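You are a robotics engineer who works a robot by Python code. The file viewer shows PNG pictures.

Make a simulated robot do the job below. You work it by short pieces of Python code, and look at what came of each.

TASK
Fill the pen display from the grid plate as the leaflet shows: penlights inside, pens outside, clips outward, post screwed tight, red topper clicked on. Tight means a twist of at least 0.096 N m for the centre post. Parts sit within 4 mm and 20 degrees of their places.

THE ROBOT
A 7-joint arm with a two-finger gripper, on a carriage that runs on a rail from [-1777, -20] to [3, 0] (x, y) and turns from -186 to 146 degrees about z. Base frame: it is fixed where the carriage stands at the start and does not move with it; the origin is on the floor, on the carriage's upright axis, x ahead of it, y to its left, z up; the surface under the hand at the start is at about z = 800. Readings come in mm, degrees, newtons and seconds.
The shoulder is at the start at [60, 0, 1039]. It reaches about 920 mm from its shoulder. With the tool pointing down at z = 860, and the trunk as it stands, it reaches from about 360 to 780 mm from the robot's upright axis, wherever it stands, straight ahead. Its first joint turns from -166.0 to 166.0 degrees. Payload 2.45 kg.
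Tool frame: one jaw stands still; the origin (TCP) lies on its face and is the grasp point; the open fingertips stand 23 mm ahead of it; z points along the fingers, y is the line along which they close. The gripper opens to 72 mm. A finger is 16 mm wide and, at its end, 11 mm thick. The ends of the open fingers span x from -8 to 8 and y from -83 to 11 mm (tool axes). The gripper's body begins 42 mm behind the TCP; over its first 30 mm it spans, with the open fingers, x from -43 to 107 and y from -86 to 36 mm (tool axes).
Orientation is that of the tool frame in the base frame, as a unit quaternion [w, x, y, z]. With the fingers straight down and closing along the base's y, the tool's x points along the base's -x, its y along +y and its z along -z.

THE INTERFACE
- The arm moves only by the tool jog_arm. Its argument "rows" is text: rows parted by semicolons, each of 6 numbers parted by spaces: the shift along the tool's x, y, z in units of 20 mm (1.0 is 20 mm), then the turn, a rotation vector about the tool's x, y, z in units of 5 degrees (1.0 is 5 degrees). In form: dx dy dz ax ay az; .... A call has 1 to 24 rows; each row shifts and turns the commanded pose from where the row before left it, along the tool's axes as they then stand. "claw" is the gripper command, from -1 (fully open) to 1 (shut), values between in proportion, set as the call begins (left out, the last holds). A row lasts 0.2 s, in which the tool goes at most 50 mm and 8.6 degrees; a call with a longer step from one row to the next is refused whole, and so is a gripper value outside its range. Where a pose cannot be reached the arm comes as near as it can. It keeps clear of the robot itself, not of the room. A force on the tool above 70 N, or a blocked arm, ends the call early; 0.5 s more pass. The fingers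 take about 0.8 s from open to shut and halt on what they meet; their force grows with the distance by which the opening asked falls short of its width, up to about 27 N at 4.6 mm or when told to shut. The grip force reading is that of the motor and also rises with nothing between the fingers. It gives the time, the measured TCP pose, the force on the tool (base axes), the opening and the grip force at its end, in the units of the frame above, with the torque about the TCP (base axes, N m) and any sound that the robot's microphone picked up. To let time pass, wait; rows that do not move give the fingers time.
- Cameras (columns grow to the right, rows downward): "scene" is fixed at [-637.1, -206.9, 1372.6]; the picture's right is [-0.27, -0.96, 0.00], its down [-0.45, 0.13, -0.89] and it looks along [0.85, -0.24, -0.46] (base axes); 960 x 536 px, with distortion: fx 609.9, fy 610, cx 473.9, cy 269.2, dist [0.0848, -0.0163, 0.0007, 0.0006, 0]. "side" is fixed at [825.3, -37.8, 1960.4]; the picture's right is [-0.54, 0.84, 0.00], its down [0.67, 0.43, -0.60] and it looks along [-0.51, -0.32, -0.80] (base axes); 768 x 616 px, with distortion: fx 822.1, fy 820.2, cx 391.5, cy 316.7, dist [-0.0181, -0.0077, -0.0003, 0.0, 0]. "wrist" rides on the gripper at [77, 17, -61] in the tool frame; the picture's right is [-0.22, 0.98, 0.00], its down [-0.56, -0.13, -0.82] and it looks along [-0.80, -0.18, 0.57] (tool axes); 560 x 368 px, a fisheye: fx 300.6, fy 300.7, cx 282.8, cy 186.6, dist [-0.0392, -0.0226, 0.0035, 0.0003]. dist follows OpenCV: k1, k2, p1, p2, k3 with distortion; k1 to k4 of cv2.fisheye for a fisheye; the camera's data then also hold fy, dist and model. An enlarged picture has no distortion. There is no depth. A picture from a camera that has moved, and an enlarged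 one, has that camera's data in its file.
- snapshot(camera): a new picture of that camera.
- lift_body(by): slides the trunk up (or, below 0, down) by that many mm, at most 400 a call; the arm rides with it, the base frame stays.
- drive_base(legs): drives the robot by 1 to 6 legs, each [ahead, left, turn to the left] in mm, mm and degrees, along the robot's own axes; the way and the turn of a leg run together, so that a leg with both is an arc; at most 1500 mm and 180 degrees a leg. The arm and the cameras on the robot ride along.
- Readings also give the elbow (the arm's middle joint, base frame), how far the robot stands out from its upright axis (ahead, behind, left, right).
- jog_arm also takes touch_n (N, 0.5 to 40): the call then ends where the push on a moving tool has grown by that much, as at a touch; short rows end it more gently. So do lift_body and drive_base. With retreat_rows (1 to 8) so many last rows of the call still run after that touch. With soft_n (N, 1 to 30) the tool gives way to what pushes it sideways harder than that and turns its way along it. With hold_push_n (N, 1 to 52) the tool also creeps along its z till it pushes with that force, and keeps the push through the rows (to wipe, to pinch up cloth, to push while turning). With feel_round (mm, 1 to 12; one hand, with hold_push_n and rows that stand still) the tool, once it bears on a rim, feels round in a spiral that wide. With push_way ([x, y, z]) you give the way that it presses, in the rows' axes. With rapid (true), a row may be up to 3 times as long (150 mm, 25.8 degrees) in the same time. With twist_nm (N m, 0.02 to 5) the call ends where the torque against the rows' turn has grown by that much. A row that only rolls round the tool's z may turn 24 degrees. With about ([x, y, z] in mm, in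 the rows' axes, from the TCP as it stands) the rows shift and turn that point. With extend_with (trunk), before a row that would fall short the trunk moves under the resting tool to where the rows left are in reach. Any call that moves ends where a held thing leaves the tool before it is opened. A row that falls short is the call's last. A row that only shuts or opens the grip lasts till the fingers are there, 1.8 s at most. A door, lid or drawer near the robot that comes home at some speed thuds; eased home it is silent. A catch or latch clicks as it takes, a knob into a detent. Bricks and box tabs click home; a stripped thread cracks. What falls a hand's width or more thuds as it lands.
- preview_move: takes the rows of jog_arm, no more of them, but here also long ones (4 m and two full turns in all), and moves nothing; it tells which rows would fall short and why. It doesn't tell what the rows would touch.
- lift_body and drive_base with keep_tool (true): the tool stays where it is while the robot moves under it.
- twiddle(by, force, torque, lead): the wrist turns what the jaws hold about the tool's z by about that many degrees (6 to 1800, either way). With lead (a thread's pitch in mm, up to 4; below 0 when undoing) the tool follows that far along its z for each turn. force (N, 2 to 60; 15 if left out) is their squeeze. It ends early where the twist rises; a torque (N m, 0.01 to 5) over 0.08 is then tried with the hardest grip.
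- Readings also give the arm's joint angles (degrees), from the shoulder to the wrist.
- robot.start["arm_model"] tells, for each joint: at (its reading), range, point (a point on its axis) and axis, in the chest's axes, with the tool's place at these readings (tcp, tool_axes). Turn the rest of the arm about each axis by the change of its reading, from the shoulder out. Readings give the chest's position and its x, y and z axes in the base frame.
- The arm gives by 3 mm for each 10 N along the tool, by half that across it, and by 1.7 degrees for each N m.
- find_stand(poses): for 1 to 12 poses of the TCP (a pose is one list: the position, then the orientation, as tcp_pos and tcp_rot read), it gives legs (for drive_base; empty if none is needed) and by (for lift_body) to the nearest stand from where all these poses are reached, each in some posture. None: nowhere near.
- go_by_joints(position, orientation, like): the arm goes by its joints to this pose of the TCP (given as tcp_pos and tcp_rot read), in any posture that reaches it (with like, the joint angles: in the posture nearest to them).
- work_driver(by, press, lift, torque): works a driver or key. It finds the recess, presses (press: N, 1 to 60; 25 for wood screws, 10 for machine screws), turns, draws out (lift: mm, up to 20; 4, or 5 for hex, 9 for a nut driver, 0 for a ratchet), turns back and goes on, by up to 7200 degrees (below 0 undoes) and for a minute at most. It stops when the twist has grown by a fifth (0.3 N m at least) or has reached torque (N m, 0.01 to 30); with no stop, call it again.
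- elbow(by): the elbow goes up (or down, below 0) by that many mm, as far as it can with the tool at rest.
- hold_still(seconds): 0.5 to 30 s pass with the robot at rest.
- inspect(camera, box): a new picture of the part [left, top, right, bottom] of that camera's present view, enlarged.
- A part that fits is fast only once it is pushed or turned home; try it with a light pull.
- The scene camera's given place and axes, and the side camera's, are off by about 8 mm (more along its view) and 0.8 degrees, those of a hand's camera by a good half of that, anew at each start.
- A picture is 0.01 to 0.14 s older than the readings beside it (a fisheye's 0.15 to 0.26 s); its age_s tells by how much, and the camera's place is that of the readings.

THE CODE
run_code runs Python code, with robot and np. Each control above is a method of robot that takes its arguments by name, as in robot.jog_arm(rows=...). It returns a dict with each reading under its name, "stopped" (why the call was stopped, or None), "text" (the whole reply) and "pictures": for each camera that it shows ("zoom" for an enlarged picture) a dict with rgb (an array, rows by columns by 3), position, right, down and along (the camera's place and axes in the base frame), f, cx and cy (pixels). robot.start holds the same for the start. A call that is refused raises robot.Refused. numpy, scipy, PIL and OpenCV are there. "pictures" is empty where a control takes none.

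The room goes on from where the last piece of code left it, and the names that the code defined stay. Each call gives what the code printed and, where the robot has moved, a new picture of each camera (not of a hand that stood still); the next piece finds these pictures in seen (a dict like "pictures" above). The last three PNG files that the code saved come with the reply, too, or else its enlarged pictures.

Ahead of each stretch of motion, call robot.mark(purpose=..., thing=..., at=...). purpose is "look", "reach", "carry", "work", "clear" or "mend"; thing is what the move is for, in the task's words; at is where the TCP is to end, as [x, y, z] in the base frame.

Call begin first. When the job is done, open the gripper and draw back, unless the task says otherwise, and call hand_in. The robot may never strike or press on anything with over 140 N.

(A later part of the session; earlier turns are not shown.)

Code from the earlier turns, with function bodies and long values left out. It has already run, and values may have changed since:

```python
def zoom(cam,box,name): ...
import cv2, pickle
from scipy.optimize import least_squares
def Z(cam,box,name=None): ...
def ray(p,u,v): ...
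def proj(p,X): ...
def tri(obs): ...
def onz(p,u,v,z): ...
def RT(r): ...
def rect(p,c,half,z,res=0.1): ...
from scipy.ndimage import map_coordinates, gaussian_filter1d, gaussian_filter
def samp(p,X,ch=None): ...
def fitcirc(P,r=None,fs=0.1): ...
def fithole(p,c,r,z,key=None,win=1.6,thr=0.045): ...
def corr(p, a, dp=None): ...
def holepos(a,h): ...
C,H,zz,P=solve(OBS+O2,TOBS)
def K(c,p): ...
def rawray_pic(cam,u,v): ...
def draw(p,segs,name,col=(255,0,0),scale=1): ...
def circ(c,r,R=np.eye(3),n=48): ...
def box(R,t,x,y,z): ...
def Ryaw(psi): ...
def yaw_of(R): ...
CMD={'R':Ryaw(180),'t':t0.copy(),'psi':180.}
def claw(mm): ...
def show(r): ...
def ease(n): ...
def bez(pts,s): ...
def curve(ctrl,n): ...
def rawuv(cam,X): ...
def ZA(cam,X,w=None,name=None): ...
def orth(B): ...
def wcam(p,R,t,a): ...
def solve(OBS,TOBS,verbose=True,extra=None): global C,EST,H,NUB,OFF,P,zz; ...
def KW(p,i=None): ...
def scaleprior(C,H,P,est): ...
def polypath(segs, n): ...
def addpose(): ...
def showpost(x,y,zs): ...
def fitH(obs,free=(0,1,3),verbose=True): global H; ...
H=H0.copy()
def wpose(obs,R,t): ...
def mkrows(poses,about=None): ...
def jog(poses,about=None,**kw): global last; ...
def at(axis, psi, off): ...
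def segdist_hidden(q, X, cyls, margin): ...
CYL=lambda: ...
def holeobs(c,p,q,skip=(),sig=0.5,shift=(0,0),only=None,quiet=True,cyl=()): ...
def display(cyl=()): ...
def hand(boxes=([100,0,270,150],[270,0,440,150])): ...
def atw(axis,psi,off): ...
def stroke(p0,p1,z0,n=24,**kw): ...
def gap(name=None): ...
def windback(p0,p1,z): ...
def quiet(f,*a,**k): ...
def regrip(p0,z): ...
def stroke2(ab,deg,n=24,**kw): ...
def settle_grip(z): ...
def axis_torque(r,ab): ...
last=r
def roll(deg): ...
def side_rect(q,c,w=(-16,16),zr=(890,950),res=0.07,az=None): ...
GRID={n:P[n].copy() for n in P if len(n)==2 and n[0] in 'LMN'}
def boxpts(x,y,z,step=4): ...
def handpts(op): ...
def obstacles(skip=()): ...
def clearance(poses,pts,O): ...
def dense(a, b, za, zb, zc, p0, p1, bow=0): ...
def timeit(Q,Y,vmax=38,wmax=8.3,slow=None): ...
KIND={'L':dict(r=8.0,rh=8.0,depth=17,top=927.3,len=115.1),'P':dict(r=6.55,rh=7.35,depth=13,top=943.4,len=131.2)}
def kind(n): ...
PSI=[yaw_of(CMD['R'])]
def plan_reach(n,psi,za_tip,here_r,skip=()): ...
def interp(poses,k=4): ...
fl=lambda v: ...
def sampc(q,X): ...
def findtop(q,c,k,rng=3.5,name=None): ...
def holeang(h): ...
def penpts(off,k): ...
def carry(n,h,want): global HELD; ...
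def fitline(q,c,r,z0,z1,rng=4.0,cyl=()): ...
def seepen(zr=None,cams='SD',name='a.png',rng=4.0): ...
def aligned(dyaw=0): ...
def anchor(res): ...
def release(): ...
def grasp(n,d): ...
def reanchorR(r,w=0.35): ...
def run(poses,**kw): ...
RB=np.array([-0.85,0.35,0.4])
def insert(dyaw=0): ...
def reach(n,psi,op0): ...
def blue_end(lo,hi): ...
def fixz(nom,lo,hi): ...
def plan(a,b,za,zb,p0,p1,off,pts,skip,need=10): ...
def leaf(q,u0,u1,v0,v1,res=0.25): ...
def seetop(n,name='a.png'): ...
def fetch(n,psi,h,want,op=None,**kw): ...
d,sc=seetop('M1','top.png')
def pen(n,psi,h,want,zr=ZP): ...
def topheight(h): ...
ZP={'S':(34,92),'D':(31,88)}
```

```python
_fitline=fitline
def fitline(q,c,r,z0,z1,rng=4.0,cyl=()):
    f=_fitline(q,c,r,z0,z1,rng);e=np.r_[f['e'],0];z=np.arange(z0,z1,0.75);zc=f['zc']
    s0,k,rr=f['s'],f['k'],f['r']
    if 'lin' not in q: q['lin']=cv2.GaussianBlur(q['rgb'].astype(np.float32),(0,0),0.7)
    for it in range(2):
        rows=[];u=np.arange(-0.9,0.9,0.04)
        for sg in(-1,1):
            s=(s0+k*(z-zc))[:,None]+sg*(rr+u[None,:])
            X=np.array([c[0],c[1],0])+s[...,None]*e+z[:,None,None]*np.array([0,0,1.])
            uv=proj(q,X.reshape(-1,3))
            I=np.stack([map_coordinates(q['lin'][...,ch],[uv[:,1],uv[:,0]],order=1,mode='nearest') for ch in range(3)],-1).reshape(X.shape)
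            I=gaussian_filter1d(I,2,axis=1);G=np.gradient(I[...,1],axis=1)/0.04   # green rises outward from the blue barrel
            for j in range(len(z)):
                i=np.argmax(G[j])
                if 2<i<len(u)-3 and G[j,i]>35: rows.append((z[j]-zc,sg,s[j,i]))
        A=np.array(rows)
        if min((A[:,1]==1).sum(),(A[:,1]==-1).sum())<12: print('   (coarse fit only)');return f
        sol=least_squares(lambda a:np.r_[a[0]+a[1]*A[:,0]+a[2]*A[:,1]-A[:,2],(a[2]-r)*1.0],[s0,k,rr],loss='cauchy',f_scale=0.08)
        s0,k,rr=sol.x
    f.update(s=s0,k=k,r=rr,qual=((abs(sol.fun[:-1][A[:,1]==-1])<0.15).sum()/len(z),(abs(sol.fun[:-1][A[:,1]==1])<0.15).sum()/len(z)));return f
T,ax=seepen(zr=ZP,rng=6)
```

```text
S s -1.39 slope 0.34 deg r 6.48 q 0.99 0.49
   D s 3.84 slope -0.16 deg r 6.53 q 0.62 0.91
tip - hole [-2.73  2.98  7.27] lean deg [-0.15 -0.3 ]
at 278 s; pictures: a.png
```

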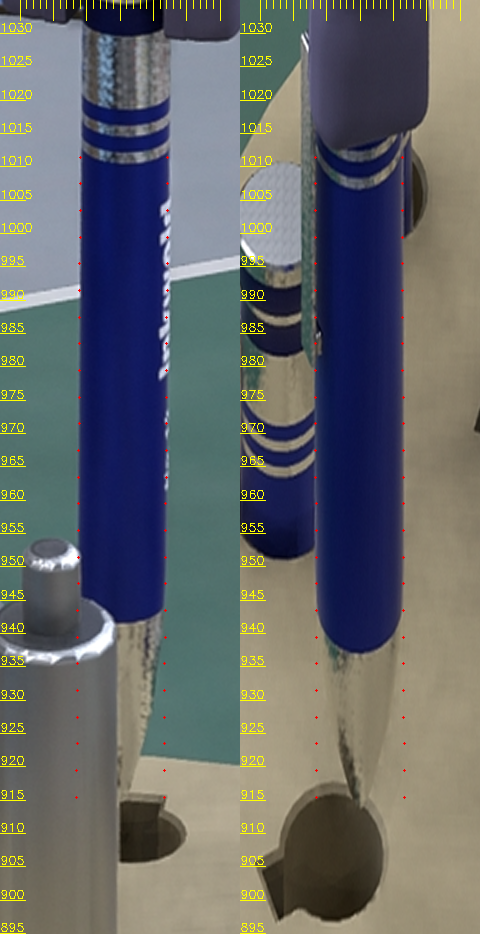

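```python
def insert(dyaw=0):
    k=HELD['k'];f=aligned(dyaw);zb=951.8-k['len'];z0=HELD['T'][2]
    zs=[z0-3,z0-7,z0-12]+list(np.linspace(z0-19,zb+5,12))+[zb+1.8,zb-0.3,zb-2.3]
    robot.mark(purpose='carry',thing='pen',at=fl(f(zb)[1]))
    zr0=RT(last)[1][2]
    r=jog([f(z) for z in zs],touch_n=4);PSI[0]+=dyaw
    tz=z0+RT(r)[1][2]-zr0
    CMD['R'],CMD['t']=f(tz if r['stopped'] else zs[-1])
    print('tip ends %.1f above the expected bottom'%(tz-zb))
    if abs(tz-zb)>2.8: raise RuntimeError('not at the bottom')
    if r['stopped']: CMD['R'],CMD['t']=f((tz+2*zb)/3)
    reanchorR(r)
    return r
def pen(n,psi,h,want,zr=None):
    T,ax=fetch(n,psi,h,want,zr=zr or ZP,rng=6.0);fixz(29.7,22,37)
r=insert()
pen('M3',85,'o0',175)
```

```text
t 282.4 tcp [ 171.6 -517.5  960.3] err [-2.57  1.88  1.83] rot err [ 0.01 -0.29 -0.09] yaw 140.4 
  F [0.4, 0.1, 0.7] M [-0.01, 0.0, 0.02] open 13.8 grip 27.1 J [62.4, 38.4, -22.9, 98.4, 5.0, 54.5, -69.0] stopped None
  > joints allow a turn about the tool's z of: [340.0, -150.0]
tip ends -0.3 above the expected bottom
plan up 0 down 0 zc 1030 bow 0 clear 14.1 19.3 rows 11
t 286.2 tcp [ 395.2 -457.6  972.8] err [-0.19  0.69 -0.6 ] rot err [0.   0.   0.06] yaw 85.1 
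  F [-0.6, -0.1, -0.2] M [0.02, -0.03, 0.04] open 23.6 grip 0.0 J [30.3, 45.4, -38.7, 88.5, 13.3, 67.4, -1.5] stopped None
  > mean force: [-0.07, -0.27, -0.17]
  > joints allow a turn about the tool's z of: [250.0, -220.0]
top seen at [0.6  1.15 0.  ] score 0.68 reading says [-0.66 -0.34  0.45]
t 287.9 tcp [ 390.5 -457.2  954. ] err [-0.11  0.67  1.6 ] rot err [0.01 0.16 0.22] yaw 85.2 
  F [0.4, 0.6, 0.5] M [0.02, 0.04, -0.02] open 13.3 grip 27.1 J [30.8, 46.5, -37.8, 90.3, 15.4, 64.1, -1.8] stopped None
  > mean force: [-0.51, 0.21, -0.22]
  > joints allow a turn about the tool's z of: [250.0, -220.0]
plan up 0 down 0 zc 930 bow 0 clear 22.8 19.0 rows 17
psi 85.0 -> 175.5 clear 8.0
t 292.0 tcp [ 176.6 -471.  1058.1] err [-1.42  1.41  1.69] rot err [-0.   -0.11 -0.17] yaw 175.3 
  F [-0.1, 0.5, 0.3] M [-0.02, -0.02, -0.02] open 13.3 grip 27.0 J [61.7, 24.6, -19.3, 101.7, -7.8, 64.8, -97.9] stopped None
  > mean force: [-0.04, -0.13, -0.39]
  > joints allow a turn about the tool's z of: [360.0, -110.0]
   S s -0.86 slope -0.22 deg r 6.58 q 0.99 1.00
   D s 2.10 slope -0.43 deg r 6.45 q 0.96 0.58
tip - hole [-2.4   1.46  8.  ] lean deg [ 0.75 -0.02]
   blue ends at [[29.75 30.  ]
 [ 3.72  3.1 ]]
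   dz 0.2
at 292 s; pictures: scene, wrist, side, top.png, a.png
```

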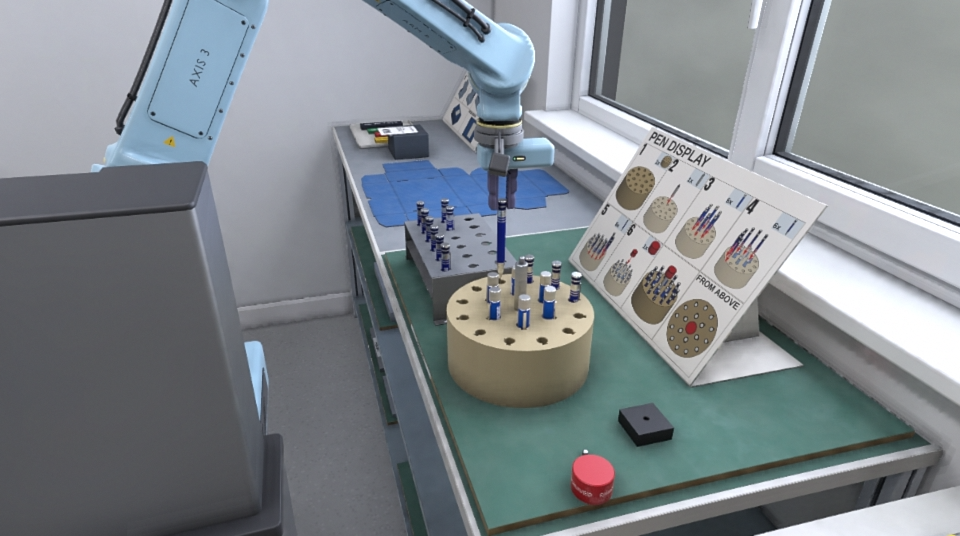

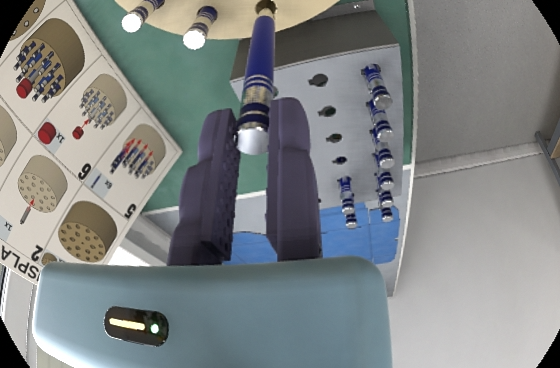

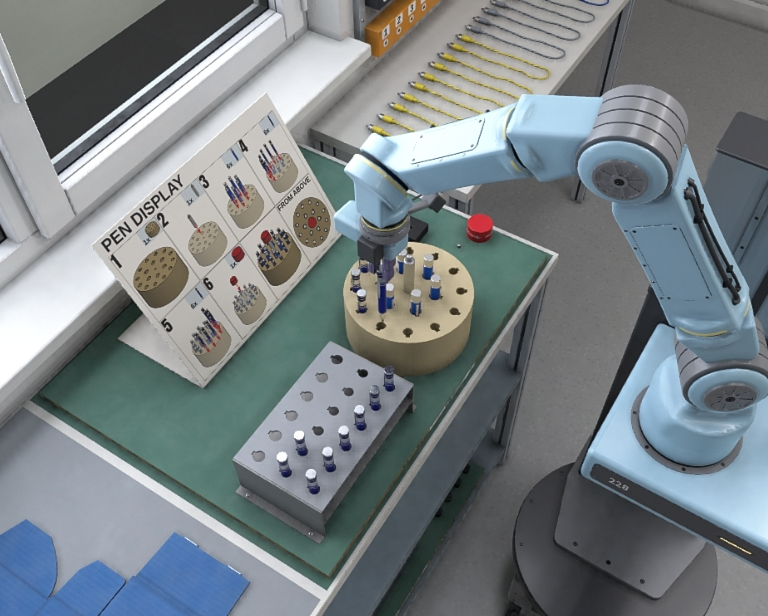

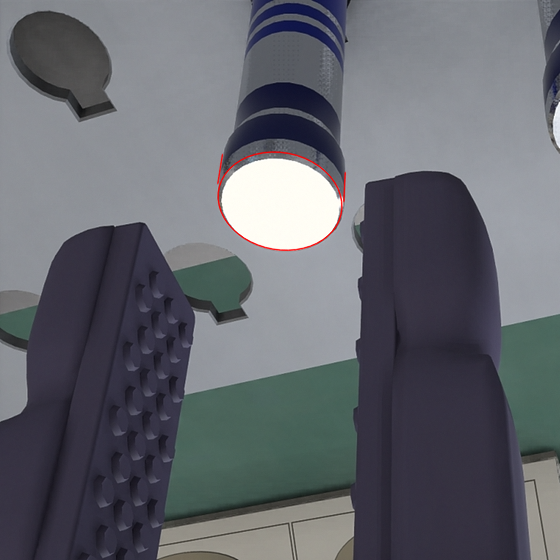

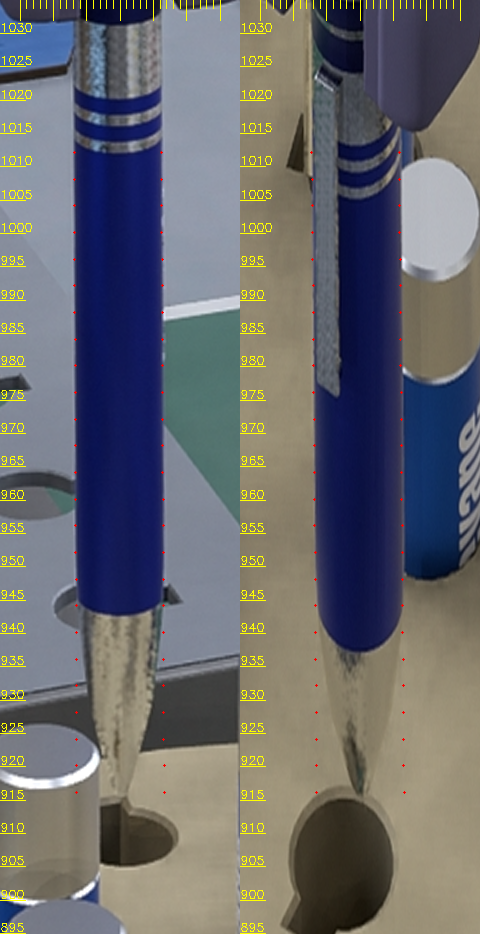

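```python
def carry(n,h,want):
    global HELD
    k=kind(n);p0=PSI[0];off=np.array([0,-(k['rh']-0.5),k['len']-k['depth']+23])+Ryaw(p0).T@np.array([0,1.8,0])
    dl=holeang(h)-270.55;dl+=360*round((want-p0-dl)/360);p1=p0+dl
    a=CMD['t']+CMD['R']@off;b=holepos(H,h)+[0,0,8]
    GRID.pop(n,None)
    pts=np.concatenate([penpts(off,k),handpts(2*k['rh'])])
    poses=plan(a,b,915,b[2]+14,p0,p1,off,pts,(),need=11)
    print('psi %.1f -> %.1f'%(p0,p1),'clear %.1f'%clearance(interp(poses),pts,obstacles()))
    pv=robot.preview_move(rows=mkrows(poses[2::2][:23]+poses[-1:]))['text']
    assert 'every row is in reach' in pv,pv
    HELD=dict(n=n,h=h,k=k,off=off)
    robot.mark(purpose='carry',thing='pen',at=fl(poses[-1][1]-[0,0,95]))
    r=run(poses+[poses[-1]]);PSI[0]=p1
    return r
r=insert()
pen('M4',80,'o1',200)
```

```text
t 297.2 tcp [ 177.9 -471.2  961.7] err [-0.68  2.63  3.18] rot err [-0.12  0.18 -0.17] yaw 175.3 
  F [0.6, 0.2, -0.5] M [0.01, 0.02, 0.0] open 13.3 grip 26.6 J [63.2, 32.8, -17.8, 107.7, 2.6, 48.4, -97.7] stopped stopped in row 18: the force on the tool changed by as much as was asked; the commanded pose now lies on the row's line, as far along as the tool got
  > joints allow a turn about the tool's z of: [360.0, -120.0]
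  > stopped in row 18: the force on the tool changed by as much as was asked; the commanded pose now lies on the row's line, as far along as the tool got
tip ends -0.6 above the expected bottom
plan up 0 down 0 zc 1010 bow 0 clear 14.1 7.9 rows 16
t 302.0 tcp [ 432.8 -458.   974.5] err [-2.56  1.02  1.1 ] rot err [-0.06  0.25  0.02] yaw 80.0 
  F [1.3, 0.2, -0.1] M [0.02, 0.0, 0.03] open 23.4 grip 0.0 J [26.3, 49.8, -43.3, 82.4, 15.7, 73.2, 3.1] stopped None
  > mean force: [0.0, 0.2, -0.31]
  > joints allow a turn about the tool's z of: [240.0, -230.0]
top seen at [ 0.7  -1.35  0.  ] score 0.71 reading says [ 1.71 -0.67 -0.32]
t 303.9 tcp [ 429.7 -459.2  953. ] err [-0.93 -1.01  0.6 ] rot err [-0.06  0.25  0.02] yaw 80.0 
  F [-0.4, 0.0, 1.0] M [0.01, -0.01, 0.0] open 13.5 grip 26.7 J [27.0, 51.1, -42.5, 83.9, 17.8, 70.1, 2.7] stopped None
  > mean force: [-0.01, 0.22, 0.28]
  > joints allow a turn about the tool's z of: [240.0, -230.0]
plan up 0 down 0 zc 930 bow 0 clear 19.1 18.9 rows 21
psi 80.0 -> 200.5 clear 8.0
t 308.8 tcp [ 163.7 -430.5 1056.2] err [-0.65 -1.38 -0.21] rot err [ 0.13 -0.09 -0.19] yaw -159.7 
  F [-0.2, 0.9, -0.8] M [-0.03, 0.01, 0.04] open 13.5 grip 26.4 J [60.8, 19.5, -19.8, 110.3, -7.7, 60.3, -121.3] stopped None
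  > mean force: [-0.12, 0.55, -0.15]
  > joints allow a turn about the tool's z of: [360.0, -60.0]
   S s 1.32 slope 0.32 deg r 6.59 q 0.63 0.96
   D s -0.23 slope 0.14 deg r 6.36 q 0.82 0.79
tip - hole [-0.66 -0.82  8.  ] lean deg [-0.55 -0.17]
   blue ends at [[29.45 29.75]
 [ 3.72  2.79]]
   dz -0.1
at 309 s; pictures: scene, wrist, side, top.png, a.png
```

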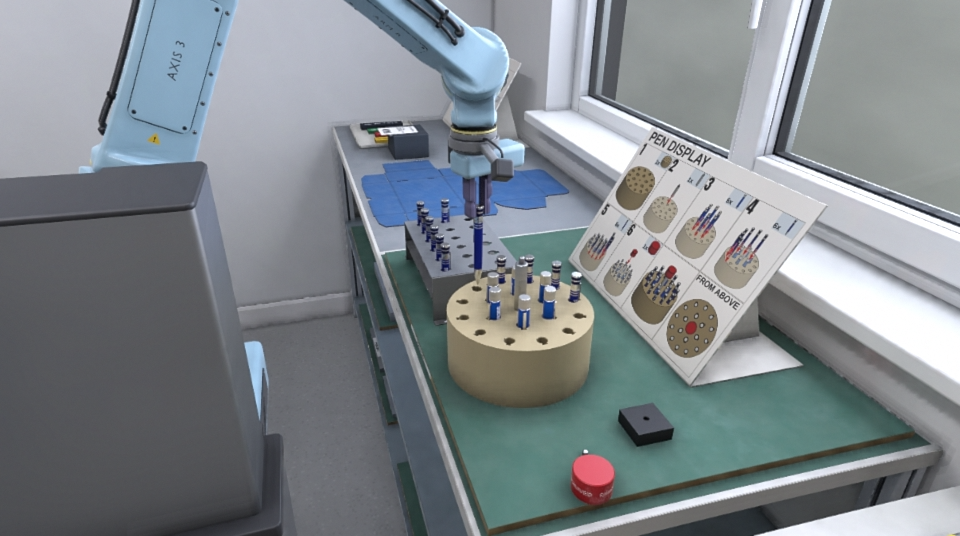

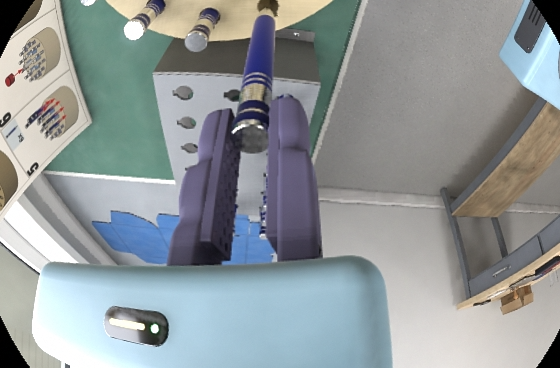

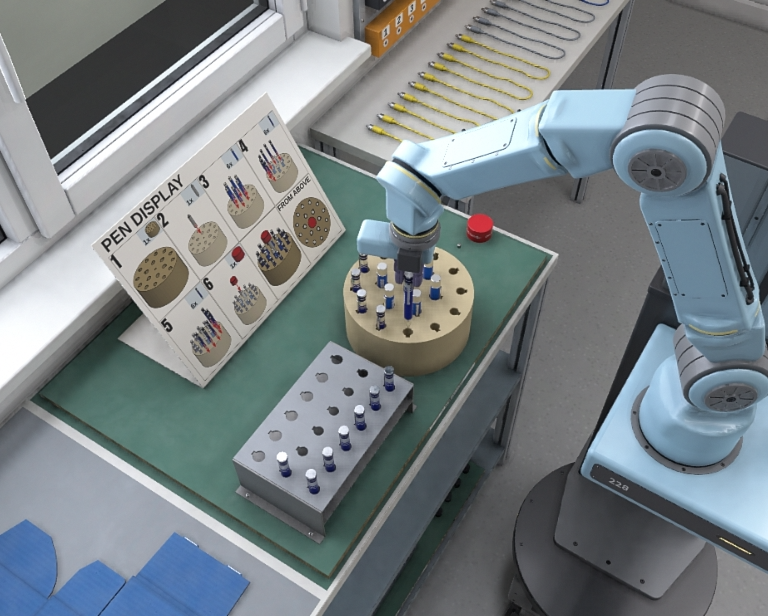

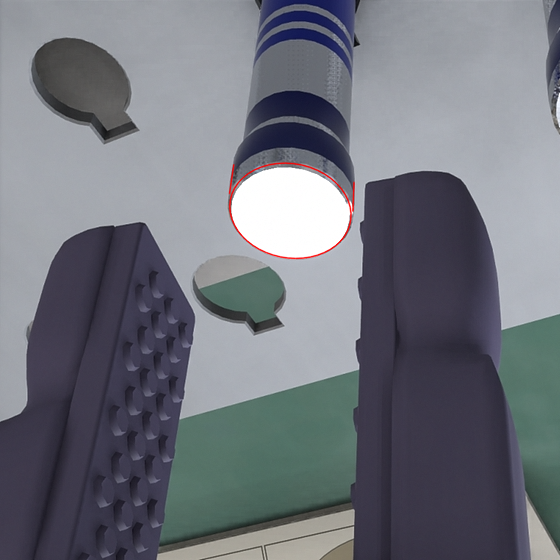

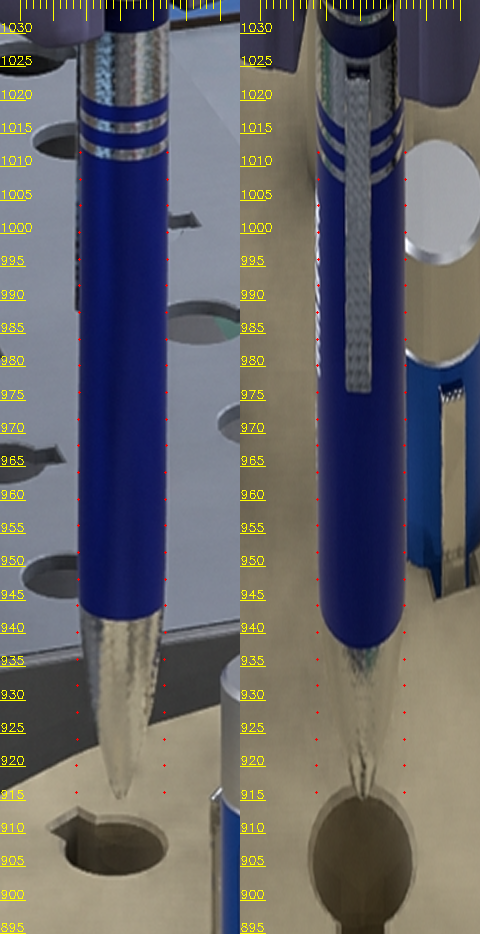

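```python
r=insert()
pen('M5',60,'o2',210)
```

```text
t 313.9 tcp [ 165.7 -427.   958.9] err [-0.66  0.89  0.43] rot err [-0.27 -0.05 -0.19] yaw -159.7 
  F [0.1, 0.8, 0.5] M [0.03, 0.01, -0.01] open 13.5 grip 27.8 J [62.9, 28.1, -16.7, 117.1, 1.4, 42.1, -118.8] stopped stopped in row 18: the force on the tool changed by as much as was asked; the commanded pose now lies on the row's line, as far along as the tool got
  > joints allow a turn about the tool's z of: [360.0, -110.0]
  > stopped in row 18: the force on the tool changed by as much as was asked; the commanded pose now lies on the row's line, as far along as the tool got
tip ends -1.8 above the expected bottom
plan up 0 down 0 zc 1010 bow 0 clear 14.1 12.5 rows 21
t 320.1 tcp [ 472.4 -461.9  971.8] err [-1.57  0.5  -1.6 ] rot err [0.   0.   0.26] yaw 60.3 
  F [-0.1, 0.7, 0.1] M [0.0, 0.03, -0.02] open 23.5 grip 0.0 J [23.2, 56.3, -50.4, 74.0, 19.9, 81.8, 20.6] stopped None
  > mean force: [-0.13, 0.08, 0.02]
  > joints allow a turn about the tool's z of: [210.0, -240.0]
top seen at [-1.    0.65  0.  ] score 0.73 reading says [ 0.72 -0.15  0.9 ]
t 321.7 tcp [ 468.4 -459.2  953.2] err [-1.42  0.8   0.8 ] rot err [ 0.04  0.16 -0.25] yaw 59.7 
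  F [0.1, 1.0, 0.7] M [0.03, 0.02, -0.01] open 13.6 grip 27.3 J [22.3, 57.4, -51.2, 76.9, 22.9, 79.1, 19.9] stopped None
  > mean force: [-0.08, 0.22, 0.16]
  > joints allow a turn about the tool's z of: [210.0, -240.0]
plan up 0 down 0 zc 970 bow -50 clear 15.8 15.6 rows 24
psi 60.0 -> 210.5 clear 8.0
t 327.7 tcp [ 130.3 -396.7 1058. ] err [-0.28  1.37  1.59] rot err [ 0.17 -0.19 -0.09] yaw -149.6 
  F [0.7, -0.5, -0.6] M [-0.01, -0.02, 0.04] open 13.6 grip 27.3 J [57.2, 15.3, -27.2, 117.2, -6.3, 58.0, -135.4] stopped None
  > mean force: [0.02, 0.14, -0.47]
  > joints allow a turn about the tool's z of: [360.0, -40.0]
   S s -1.10 slope 0.14 deg r 6.58 q 0.88 0.81
   D s 1.47 slope -0.07 deg r 6.54 q 0.43 0.88
tip - hole [-0.57  1.45  8.  ] lean deg [-0.08 -0.12]
   blue ends at [[30.7  30.55]
 [ 4.05  2.65]]
   dz 0.9
at 328 s; pictures: scene, wrist, side, top.png, a.png
```

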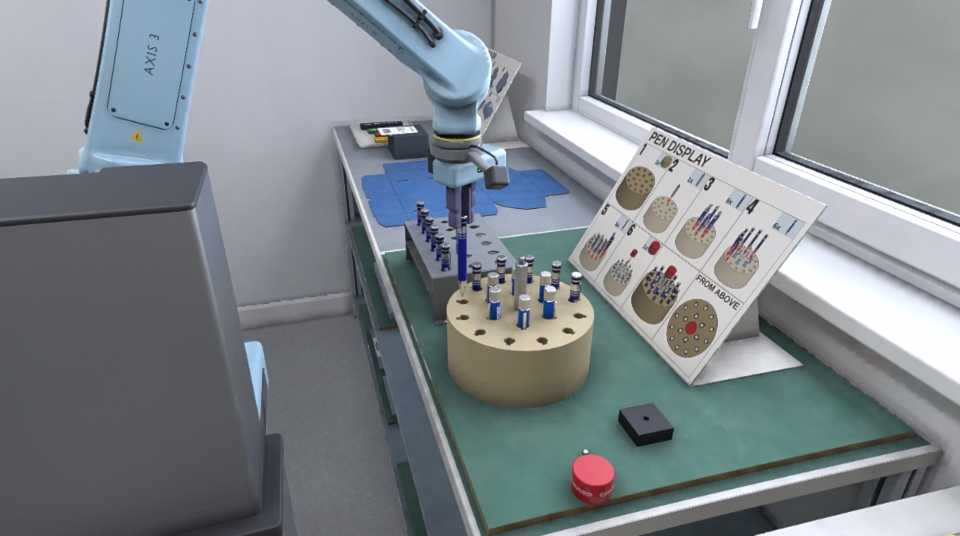

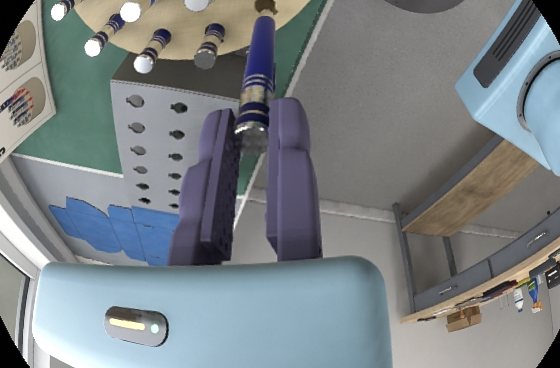

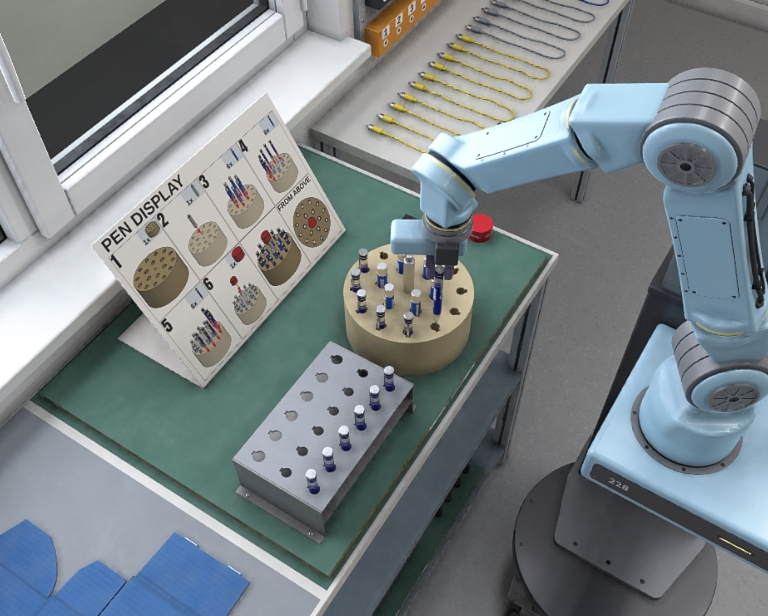

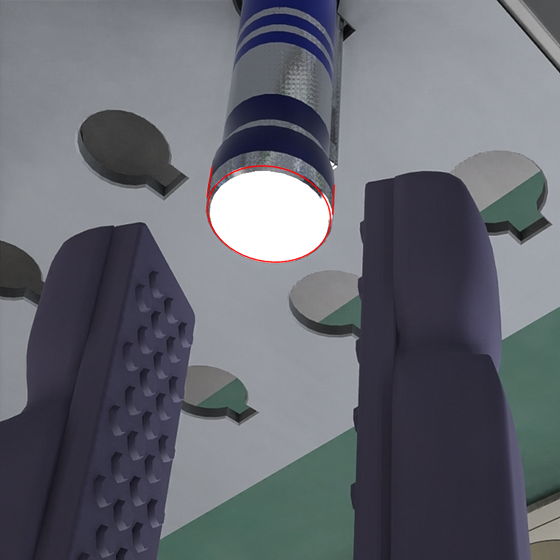

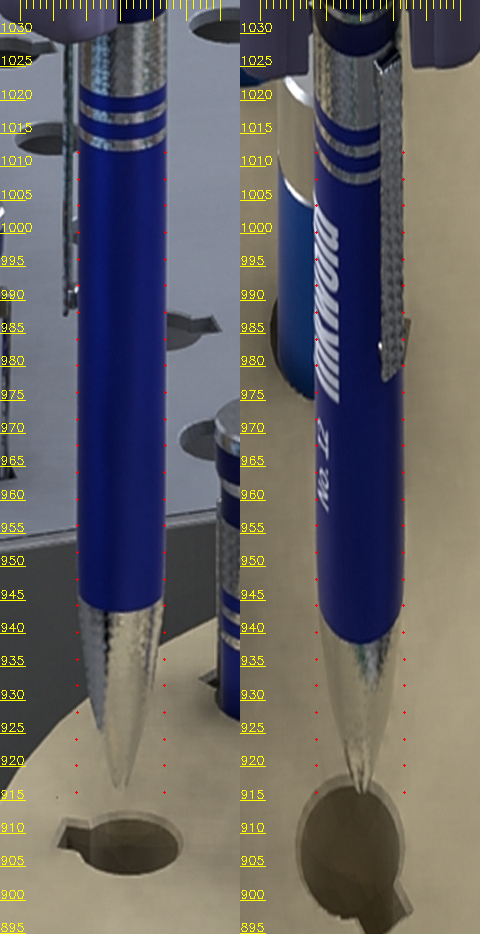

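```python
r=insert()
pen('N0',232,'o3',52)
```

```text
t 332.7 tcp [ 129.3 -397.4  961.2] err [-2.05  1.81  2.71] rot err [ 0.29 -0.28 -0.2 ] yaw -149.7 
  F [0.5, 0.5, -0.2] M [0.03, -0.02, -0.03] open 13.6 grip 26.9 J [60.8, 25.4, -24.0, 123.8, 8.1, 39.8, -138.7] stopped stopped in row 18: the force on the tool changed by as much as was asked; the commanded pose now lies on the row's line, as far along as the tool got
  > joints allow a turn about the tool's z of: [360.0, -100.0]
  > stopped in row 18: the force on the tool changed by as much as was asked; the commanded pose now lies on the row's line, as far along as the tool got
tip ends -0.3 above the expected bottom
plan up 0 down 0 zc 1010 bow 0 clear 14.1 8.0 rows 8
t 336.1 tcp [ 251.5 -402.   975.1] err [-2.22  0.24  1.7 ] rot err [-0.1   0.21  0.31] yaw -127.7 
  F [-0.3, 0.1, -0.7] M [0.01, 0.0, 0.01] open 23.5 grip 0.0 J [51.3, 27.1, -16.9, 115.4, -0.2, 45.5, -139.5] stopped None
  > mean force: [0.21, 0.26, 0.2]
  > joints allow a turn about the tool's z of: [360.0, -80.0]
top seen at [2.55 0.7  0.  ] score 0.48 reading says [ 1.37  0.11 -0.59]
t 337.9 tcp [ 257.8 -403.8  953.3] err [0.3 1.4 0.9] rot err [-0.1   0.21  0.1 ] yaw -127.9 
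  F [-0.8, -0.1, 0.4] M [0.03, -0.01, 0.01] open 13.6 grip 27.0 J [51.6, 29.8, -15.8, 115.6, 1.9, 42.1, -138.8] stopped None
  > mean force: [0.21, -0.13, 0.01]
  > joints allow a turn about the tool's z of: [360.0, -90.0]
plan up 0 down 30 zc 960 bow -50 clear 12.5 12.5 rows 29
psi 232.0 -> 52.5 clear 8.0
t 344.9 tcp [  95.5 -396.1 1056.9] err [0.12 1.05 0.49] rot err [-0.15 -0.2   0.35] yaw 52.8 
  F [0.3, 0.2, 0.0] M [-0.05, 0.01, 0.03] open 13.6 grip 27.1 J [36.9, 22.0, -59.8, 118.7, 7.9, 61.1, 0.6] stopped None
  > mean force: [0.12, 0.23, -0.12]
  > joints allow a turn about the tool's z of: [280.0, -200.0]
   S s -2.97 slope -1.27 deg r 6.54 q 0.94 0.73
   D s 1.59 slope 1.27 deg r 6.65 q 0.92 0.62
tip - hole [1.78 1.16 8.  ] lean deg [-0.13  1.34]
   blue ends at [[30.05 29.65]
 [ 3.63  3.2 ]]
   dz 0.2
at 345 s; pictures: scene, wrist, side, top.png, a.png
```

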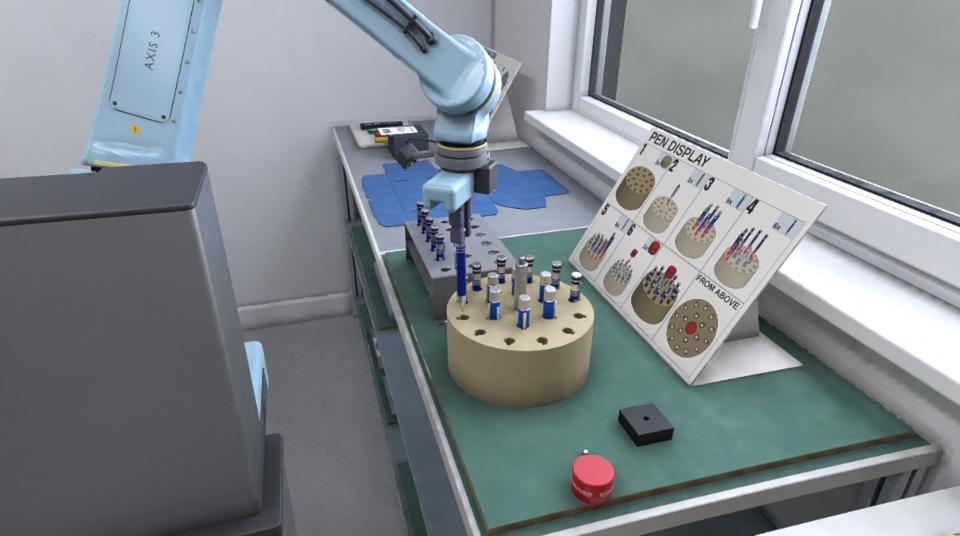

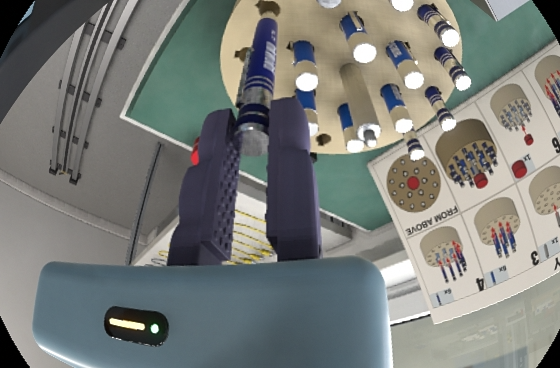

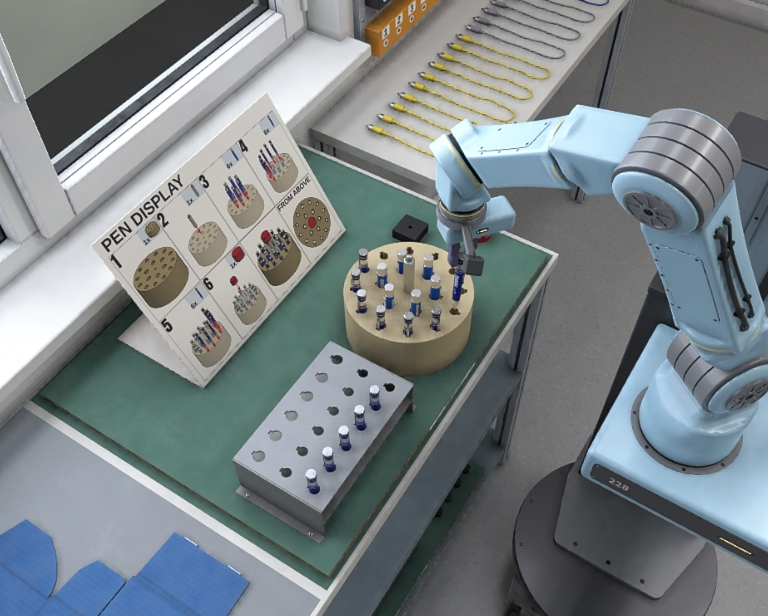

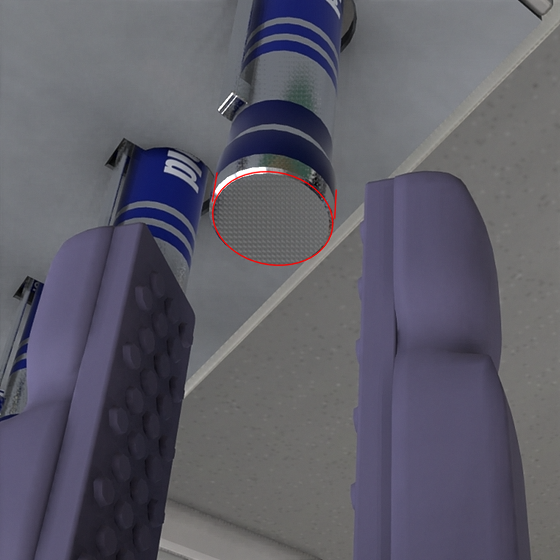

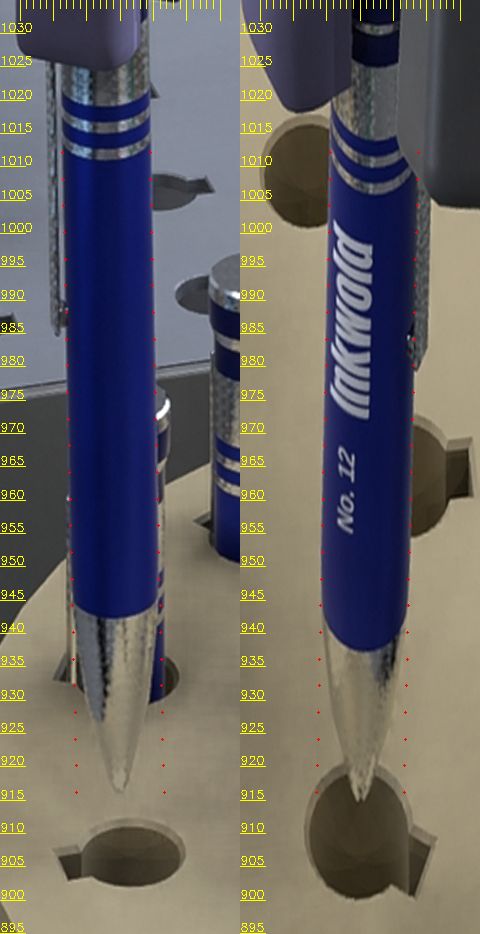

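```python
r=insert()
op=release()
KIND['P']['depth']=12
T,ax=fetch('N1',200,'o4',50,op=op,zr={'S':(34,92),'D':(31,80)},rng=6.0);fixz(29.7,22,37)
```

```text
t 350.0 tcp [  95.3 -398.4  959.5] err [1.39 3.19 1.13] rot err [-0.11 -0.03 -0.11] yaw 52.4 
  F [-0.6, -0.2, 1.0] M [0.01, -0.01, 0.02] open 13.6 grip 27.0 J [46.4, 32.8, -50.4, 123.8, 25.6, 48.9, -8.1] stopped stopped in row 18: the force on the tool changed by as much as was asked; the commanded pose now lies on the row's line, as far along as the tool got
  > joints allow a turn about the tool's z of: [280.0, -250.0]
  > stopped in row 18: the force on the tool changed by as much as was asked; the commanded pose now lies on the row's line, as far along as the tool got
tip ends -1.6 above the expected bottom
plan up 0 down 0 zc 990 bow 0 clear 14.1 11.2 rows 22
t 356.7 tcp [ 300.6 -397.3  973.7] err [1.43 0.71 0.3 ] rot err [-0.09 -0.13 -0.19] yaw -160.2 
  F [0.2, 0.2, 0.4] M [-0.01, 0.02, 0.01] open 23.6 grip 0.0 J [51.7, 28.5, -9.4, 111.7, -5.2, 46.9, -97.5] stopped None
  > mean force: [-0.11, -0.41, 0.33]
  > joints allow a turn about the tool's z of: [360.0, -120.0]
top seen at [-1.5  -0.25  0.  ] score 0.55 reading says [-2.28 -0.36  0.04]
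t 358.4 tcp [ 300.5 -401.6  955.3] err [-0.31  0.92  0.9 ] rot err [-0.09 -0.13 -0.19] yaw -160.2 
  F [-0.3, -0.4, 0.1] M [-0.03, 0.0, 0.03] open 13.8 grip 26.8 J [52.4, 30.7, -8.9, 111.8, -4.0, 44.2, -97.3] stopped None
  > mean force: [-0.14, -0.41, 0.17]
  > joints allow a turn about the tool's z of: [360.0, -120.0]
plan up 0 down 0 zc 990 bow 0 clear 12.5 12.1 rows 24
psi 200.0 -> 50.5 clear 8.0
t 364.3 tcp [  51.5 -408.9 1060.7] err [-0.05  0.97  2.29] rot err [ 0.2  -0.16  0.2 ] yaw 50.7 
  F [-0.7, -0.1, -0.2] M [-0.02, -0.01, 0.03] open 13.8 grip 27.3 J [52.8, 19.7, -47.4, 116.0, 2.0, 60.9, 2.9] stopped None
  > mean force: [-0.37, -0.08, -0.42]
  > joints allow a turn about the tool's z of: [280.0, -200.0]
   S s -1.70 slope -0.13 deg r 6.59 q 0.50 0.83
   D s 1.32 slope 0.57 deg r 6.59 q 0.79 0.92
tip - hole [1.02 1.33 8.  ] lean deg [-0.65  0.32]
   blue ends at [[30.2  30.  ]
 [ 3.43  3.39]]
   dz 0.4
at 364 s; pictures: scene, wrist, side, top.png, a.png
```

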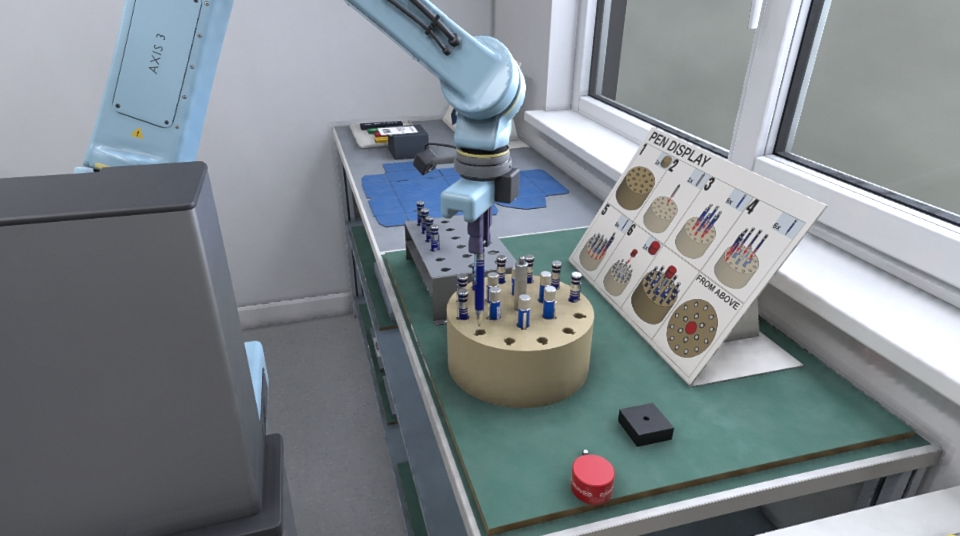

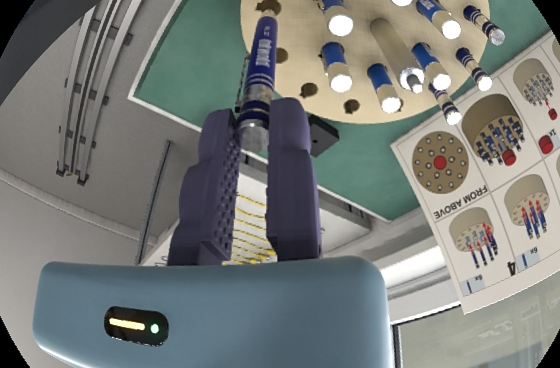

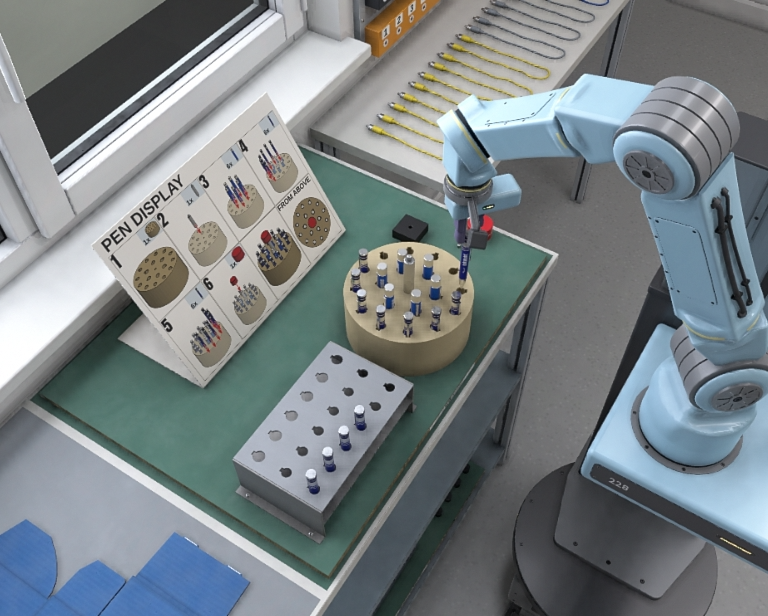

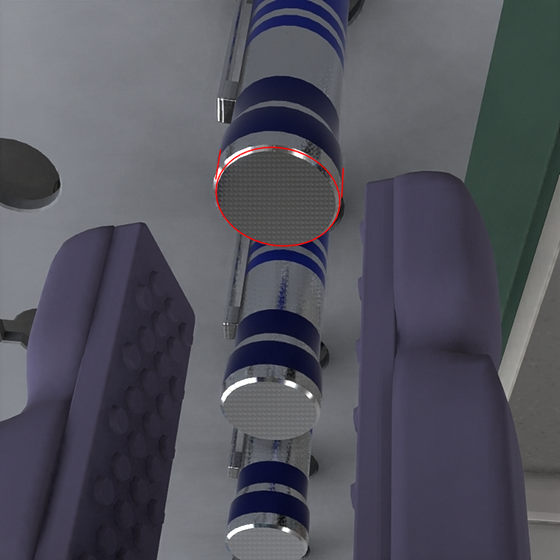

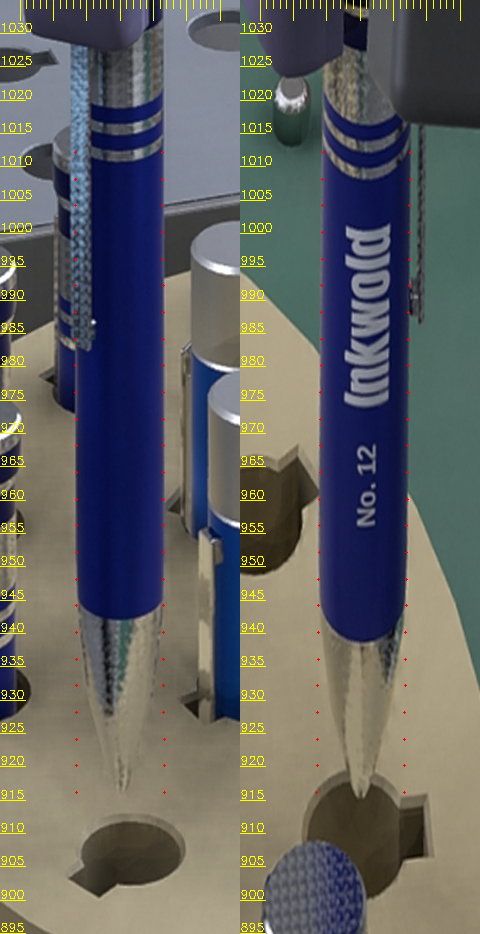

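```python
r=insert()
pen('N2',168,'o5',48,zr={'S':(34,92),'D':(31,85)})
```

```text
t 369.3 tcp [  50.6 -411.7  963.2] err [-1.53  0.31  2.77] rot err [ 0.05 -0.09  0.2 ] yaw 50.7 
  F [-0.4, -0.1, 0.5] M [-0.06, 0.01, 0.0] open 13.8 grip 26.9 J [59.6, 29.5, -40.0, 122.3, 17.9, 44.7, -2.1] stopped stopped in row 18: the force on the tool changed by as much as was asked; the commanded pose now lies on the row's line, as far along as the tool got
  > joints allow a turn about the tool's z of: [280.0, -240.0]
  > stopped in row 18: the force on the tool changed by as much as was asked; the commanded pose now lies on the row's line, as far along as the tool got
tip ends -1.5 above the expected bottom
plan up 0 down 0 zc 1010 bow 0 clear 14.2 8.7 rows 18
t 374.8 tcp [ 345.2 -397.   976.7] err [-0.59  0.13  3.3 ] rot err [-0.01 -0.11 -0.17] yaw 167.8 
  F [0.3, 0.4, 0.0] M [0.0, 0.02, 0.0] open 23.5 grip 0.1 J [48.3, 31.0, -8.2, 106.4, -6.9, 50.0, -61.0] stopped None
  > mean force: [0.21, 0.12, -0.16]
  > joints allow a turn about the tool's z of: [350.0, -150.0]
top seen at [0.4 0.8 0. ] score 0.67 reading says [-0.26  0.22 -1.31]
t 376.6 tcp [ 343.5 -400.6  953.4] err [-1.3   1.23 -1.  ] rot err [-0.01 -0.11 -0.17] yaw 167.8 
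  F [0.1, -0.3, -0.3] M [0.01, 0.03, -0.02] open 13.6 grip 26.8 J [49.0, 33.2, -7.8, 107.0, -5.6, 46.8, -60.7] stopped None
  > mean force: [-0.05, 0.15, -0.03]
  > joints allow a turn about the tool's z of: [350.0, -150.0]
plan up 0 down 0 zc 990 bow 0 clear 15.7 15.2 rows 21
psi 168.0 -> 48.5 clear 8.0
t 381.5 tcp [  19.  -441.  1059.2] err [-0.82  1.75  0.79] rot err [-0.26  0.01  0.05] yaw 48.5 
  F [0.1, 0.3, -0.7] M [0.0, 0.0, 0.01] open 13.6 grip 27.1 J [62.8, 22.9, -41.7, 110.1, 1.8, 62.8, 1.1] stopped None
  > mean force: [0.03, 0.18, -0.05]
  > joints allow a turn about the tool's z of: [280.0, -200.0]
   S s -1.42 slope -0.18 deg r 6.49 q 1.00 0.96
   D s 1.57 slope 0.41 deg r 6.51 q 1.00 0.64
tip - hole [0.03 1.3  8.  ] lean deg [-0.32  0.3 ]
   blue ends at [[30.65 30.5 ]
 [ 3.12  3.33]]
   dz 0.9
at 382 s; pictures: scene, wrist, side, top.png, a.png
```

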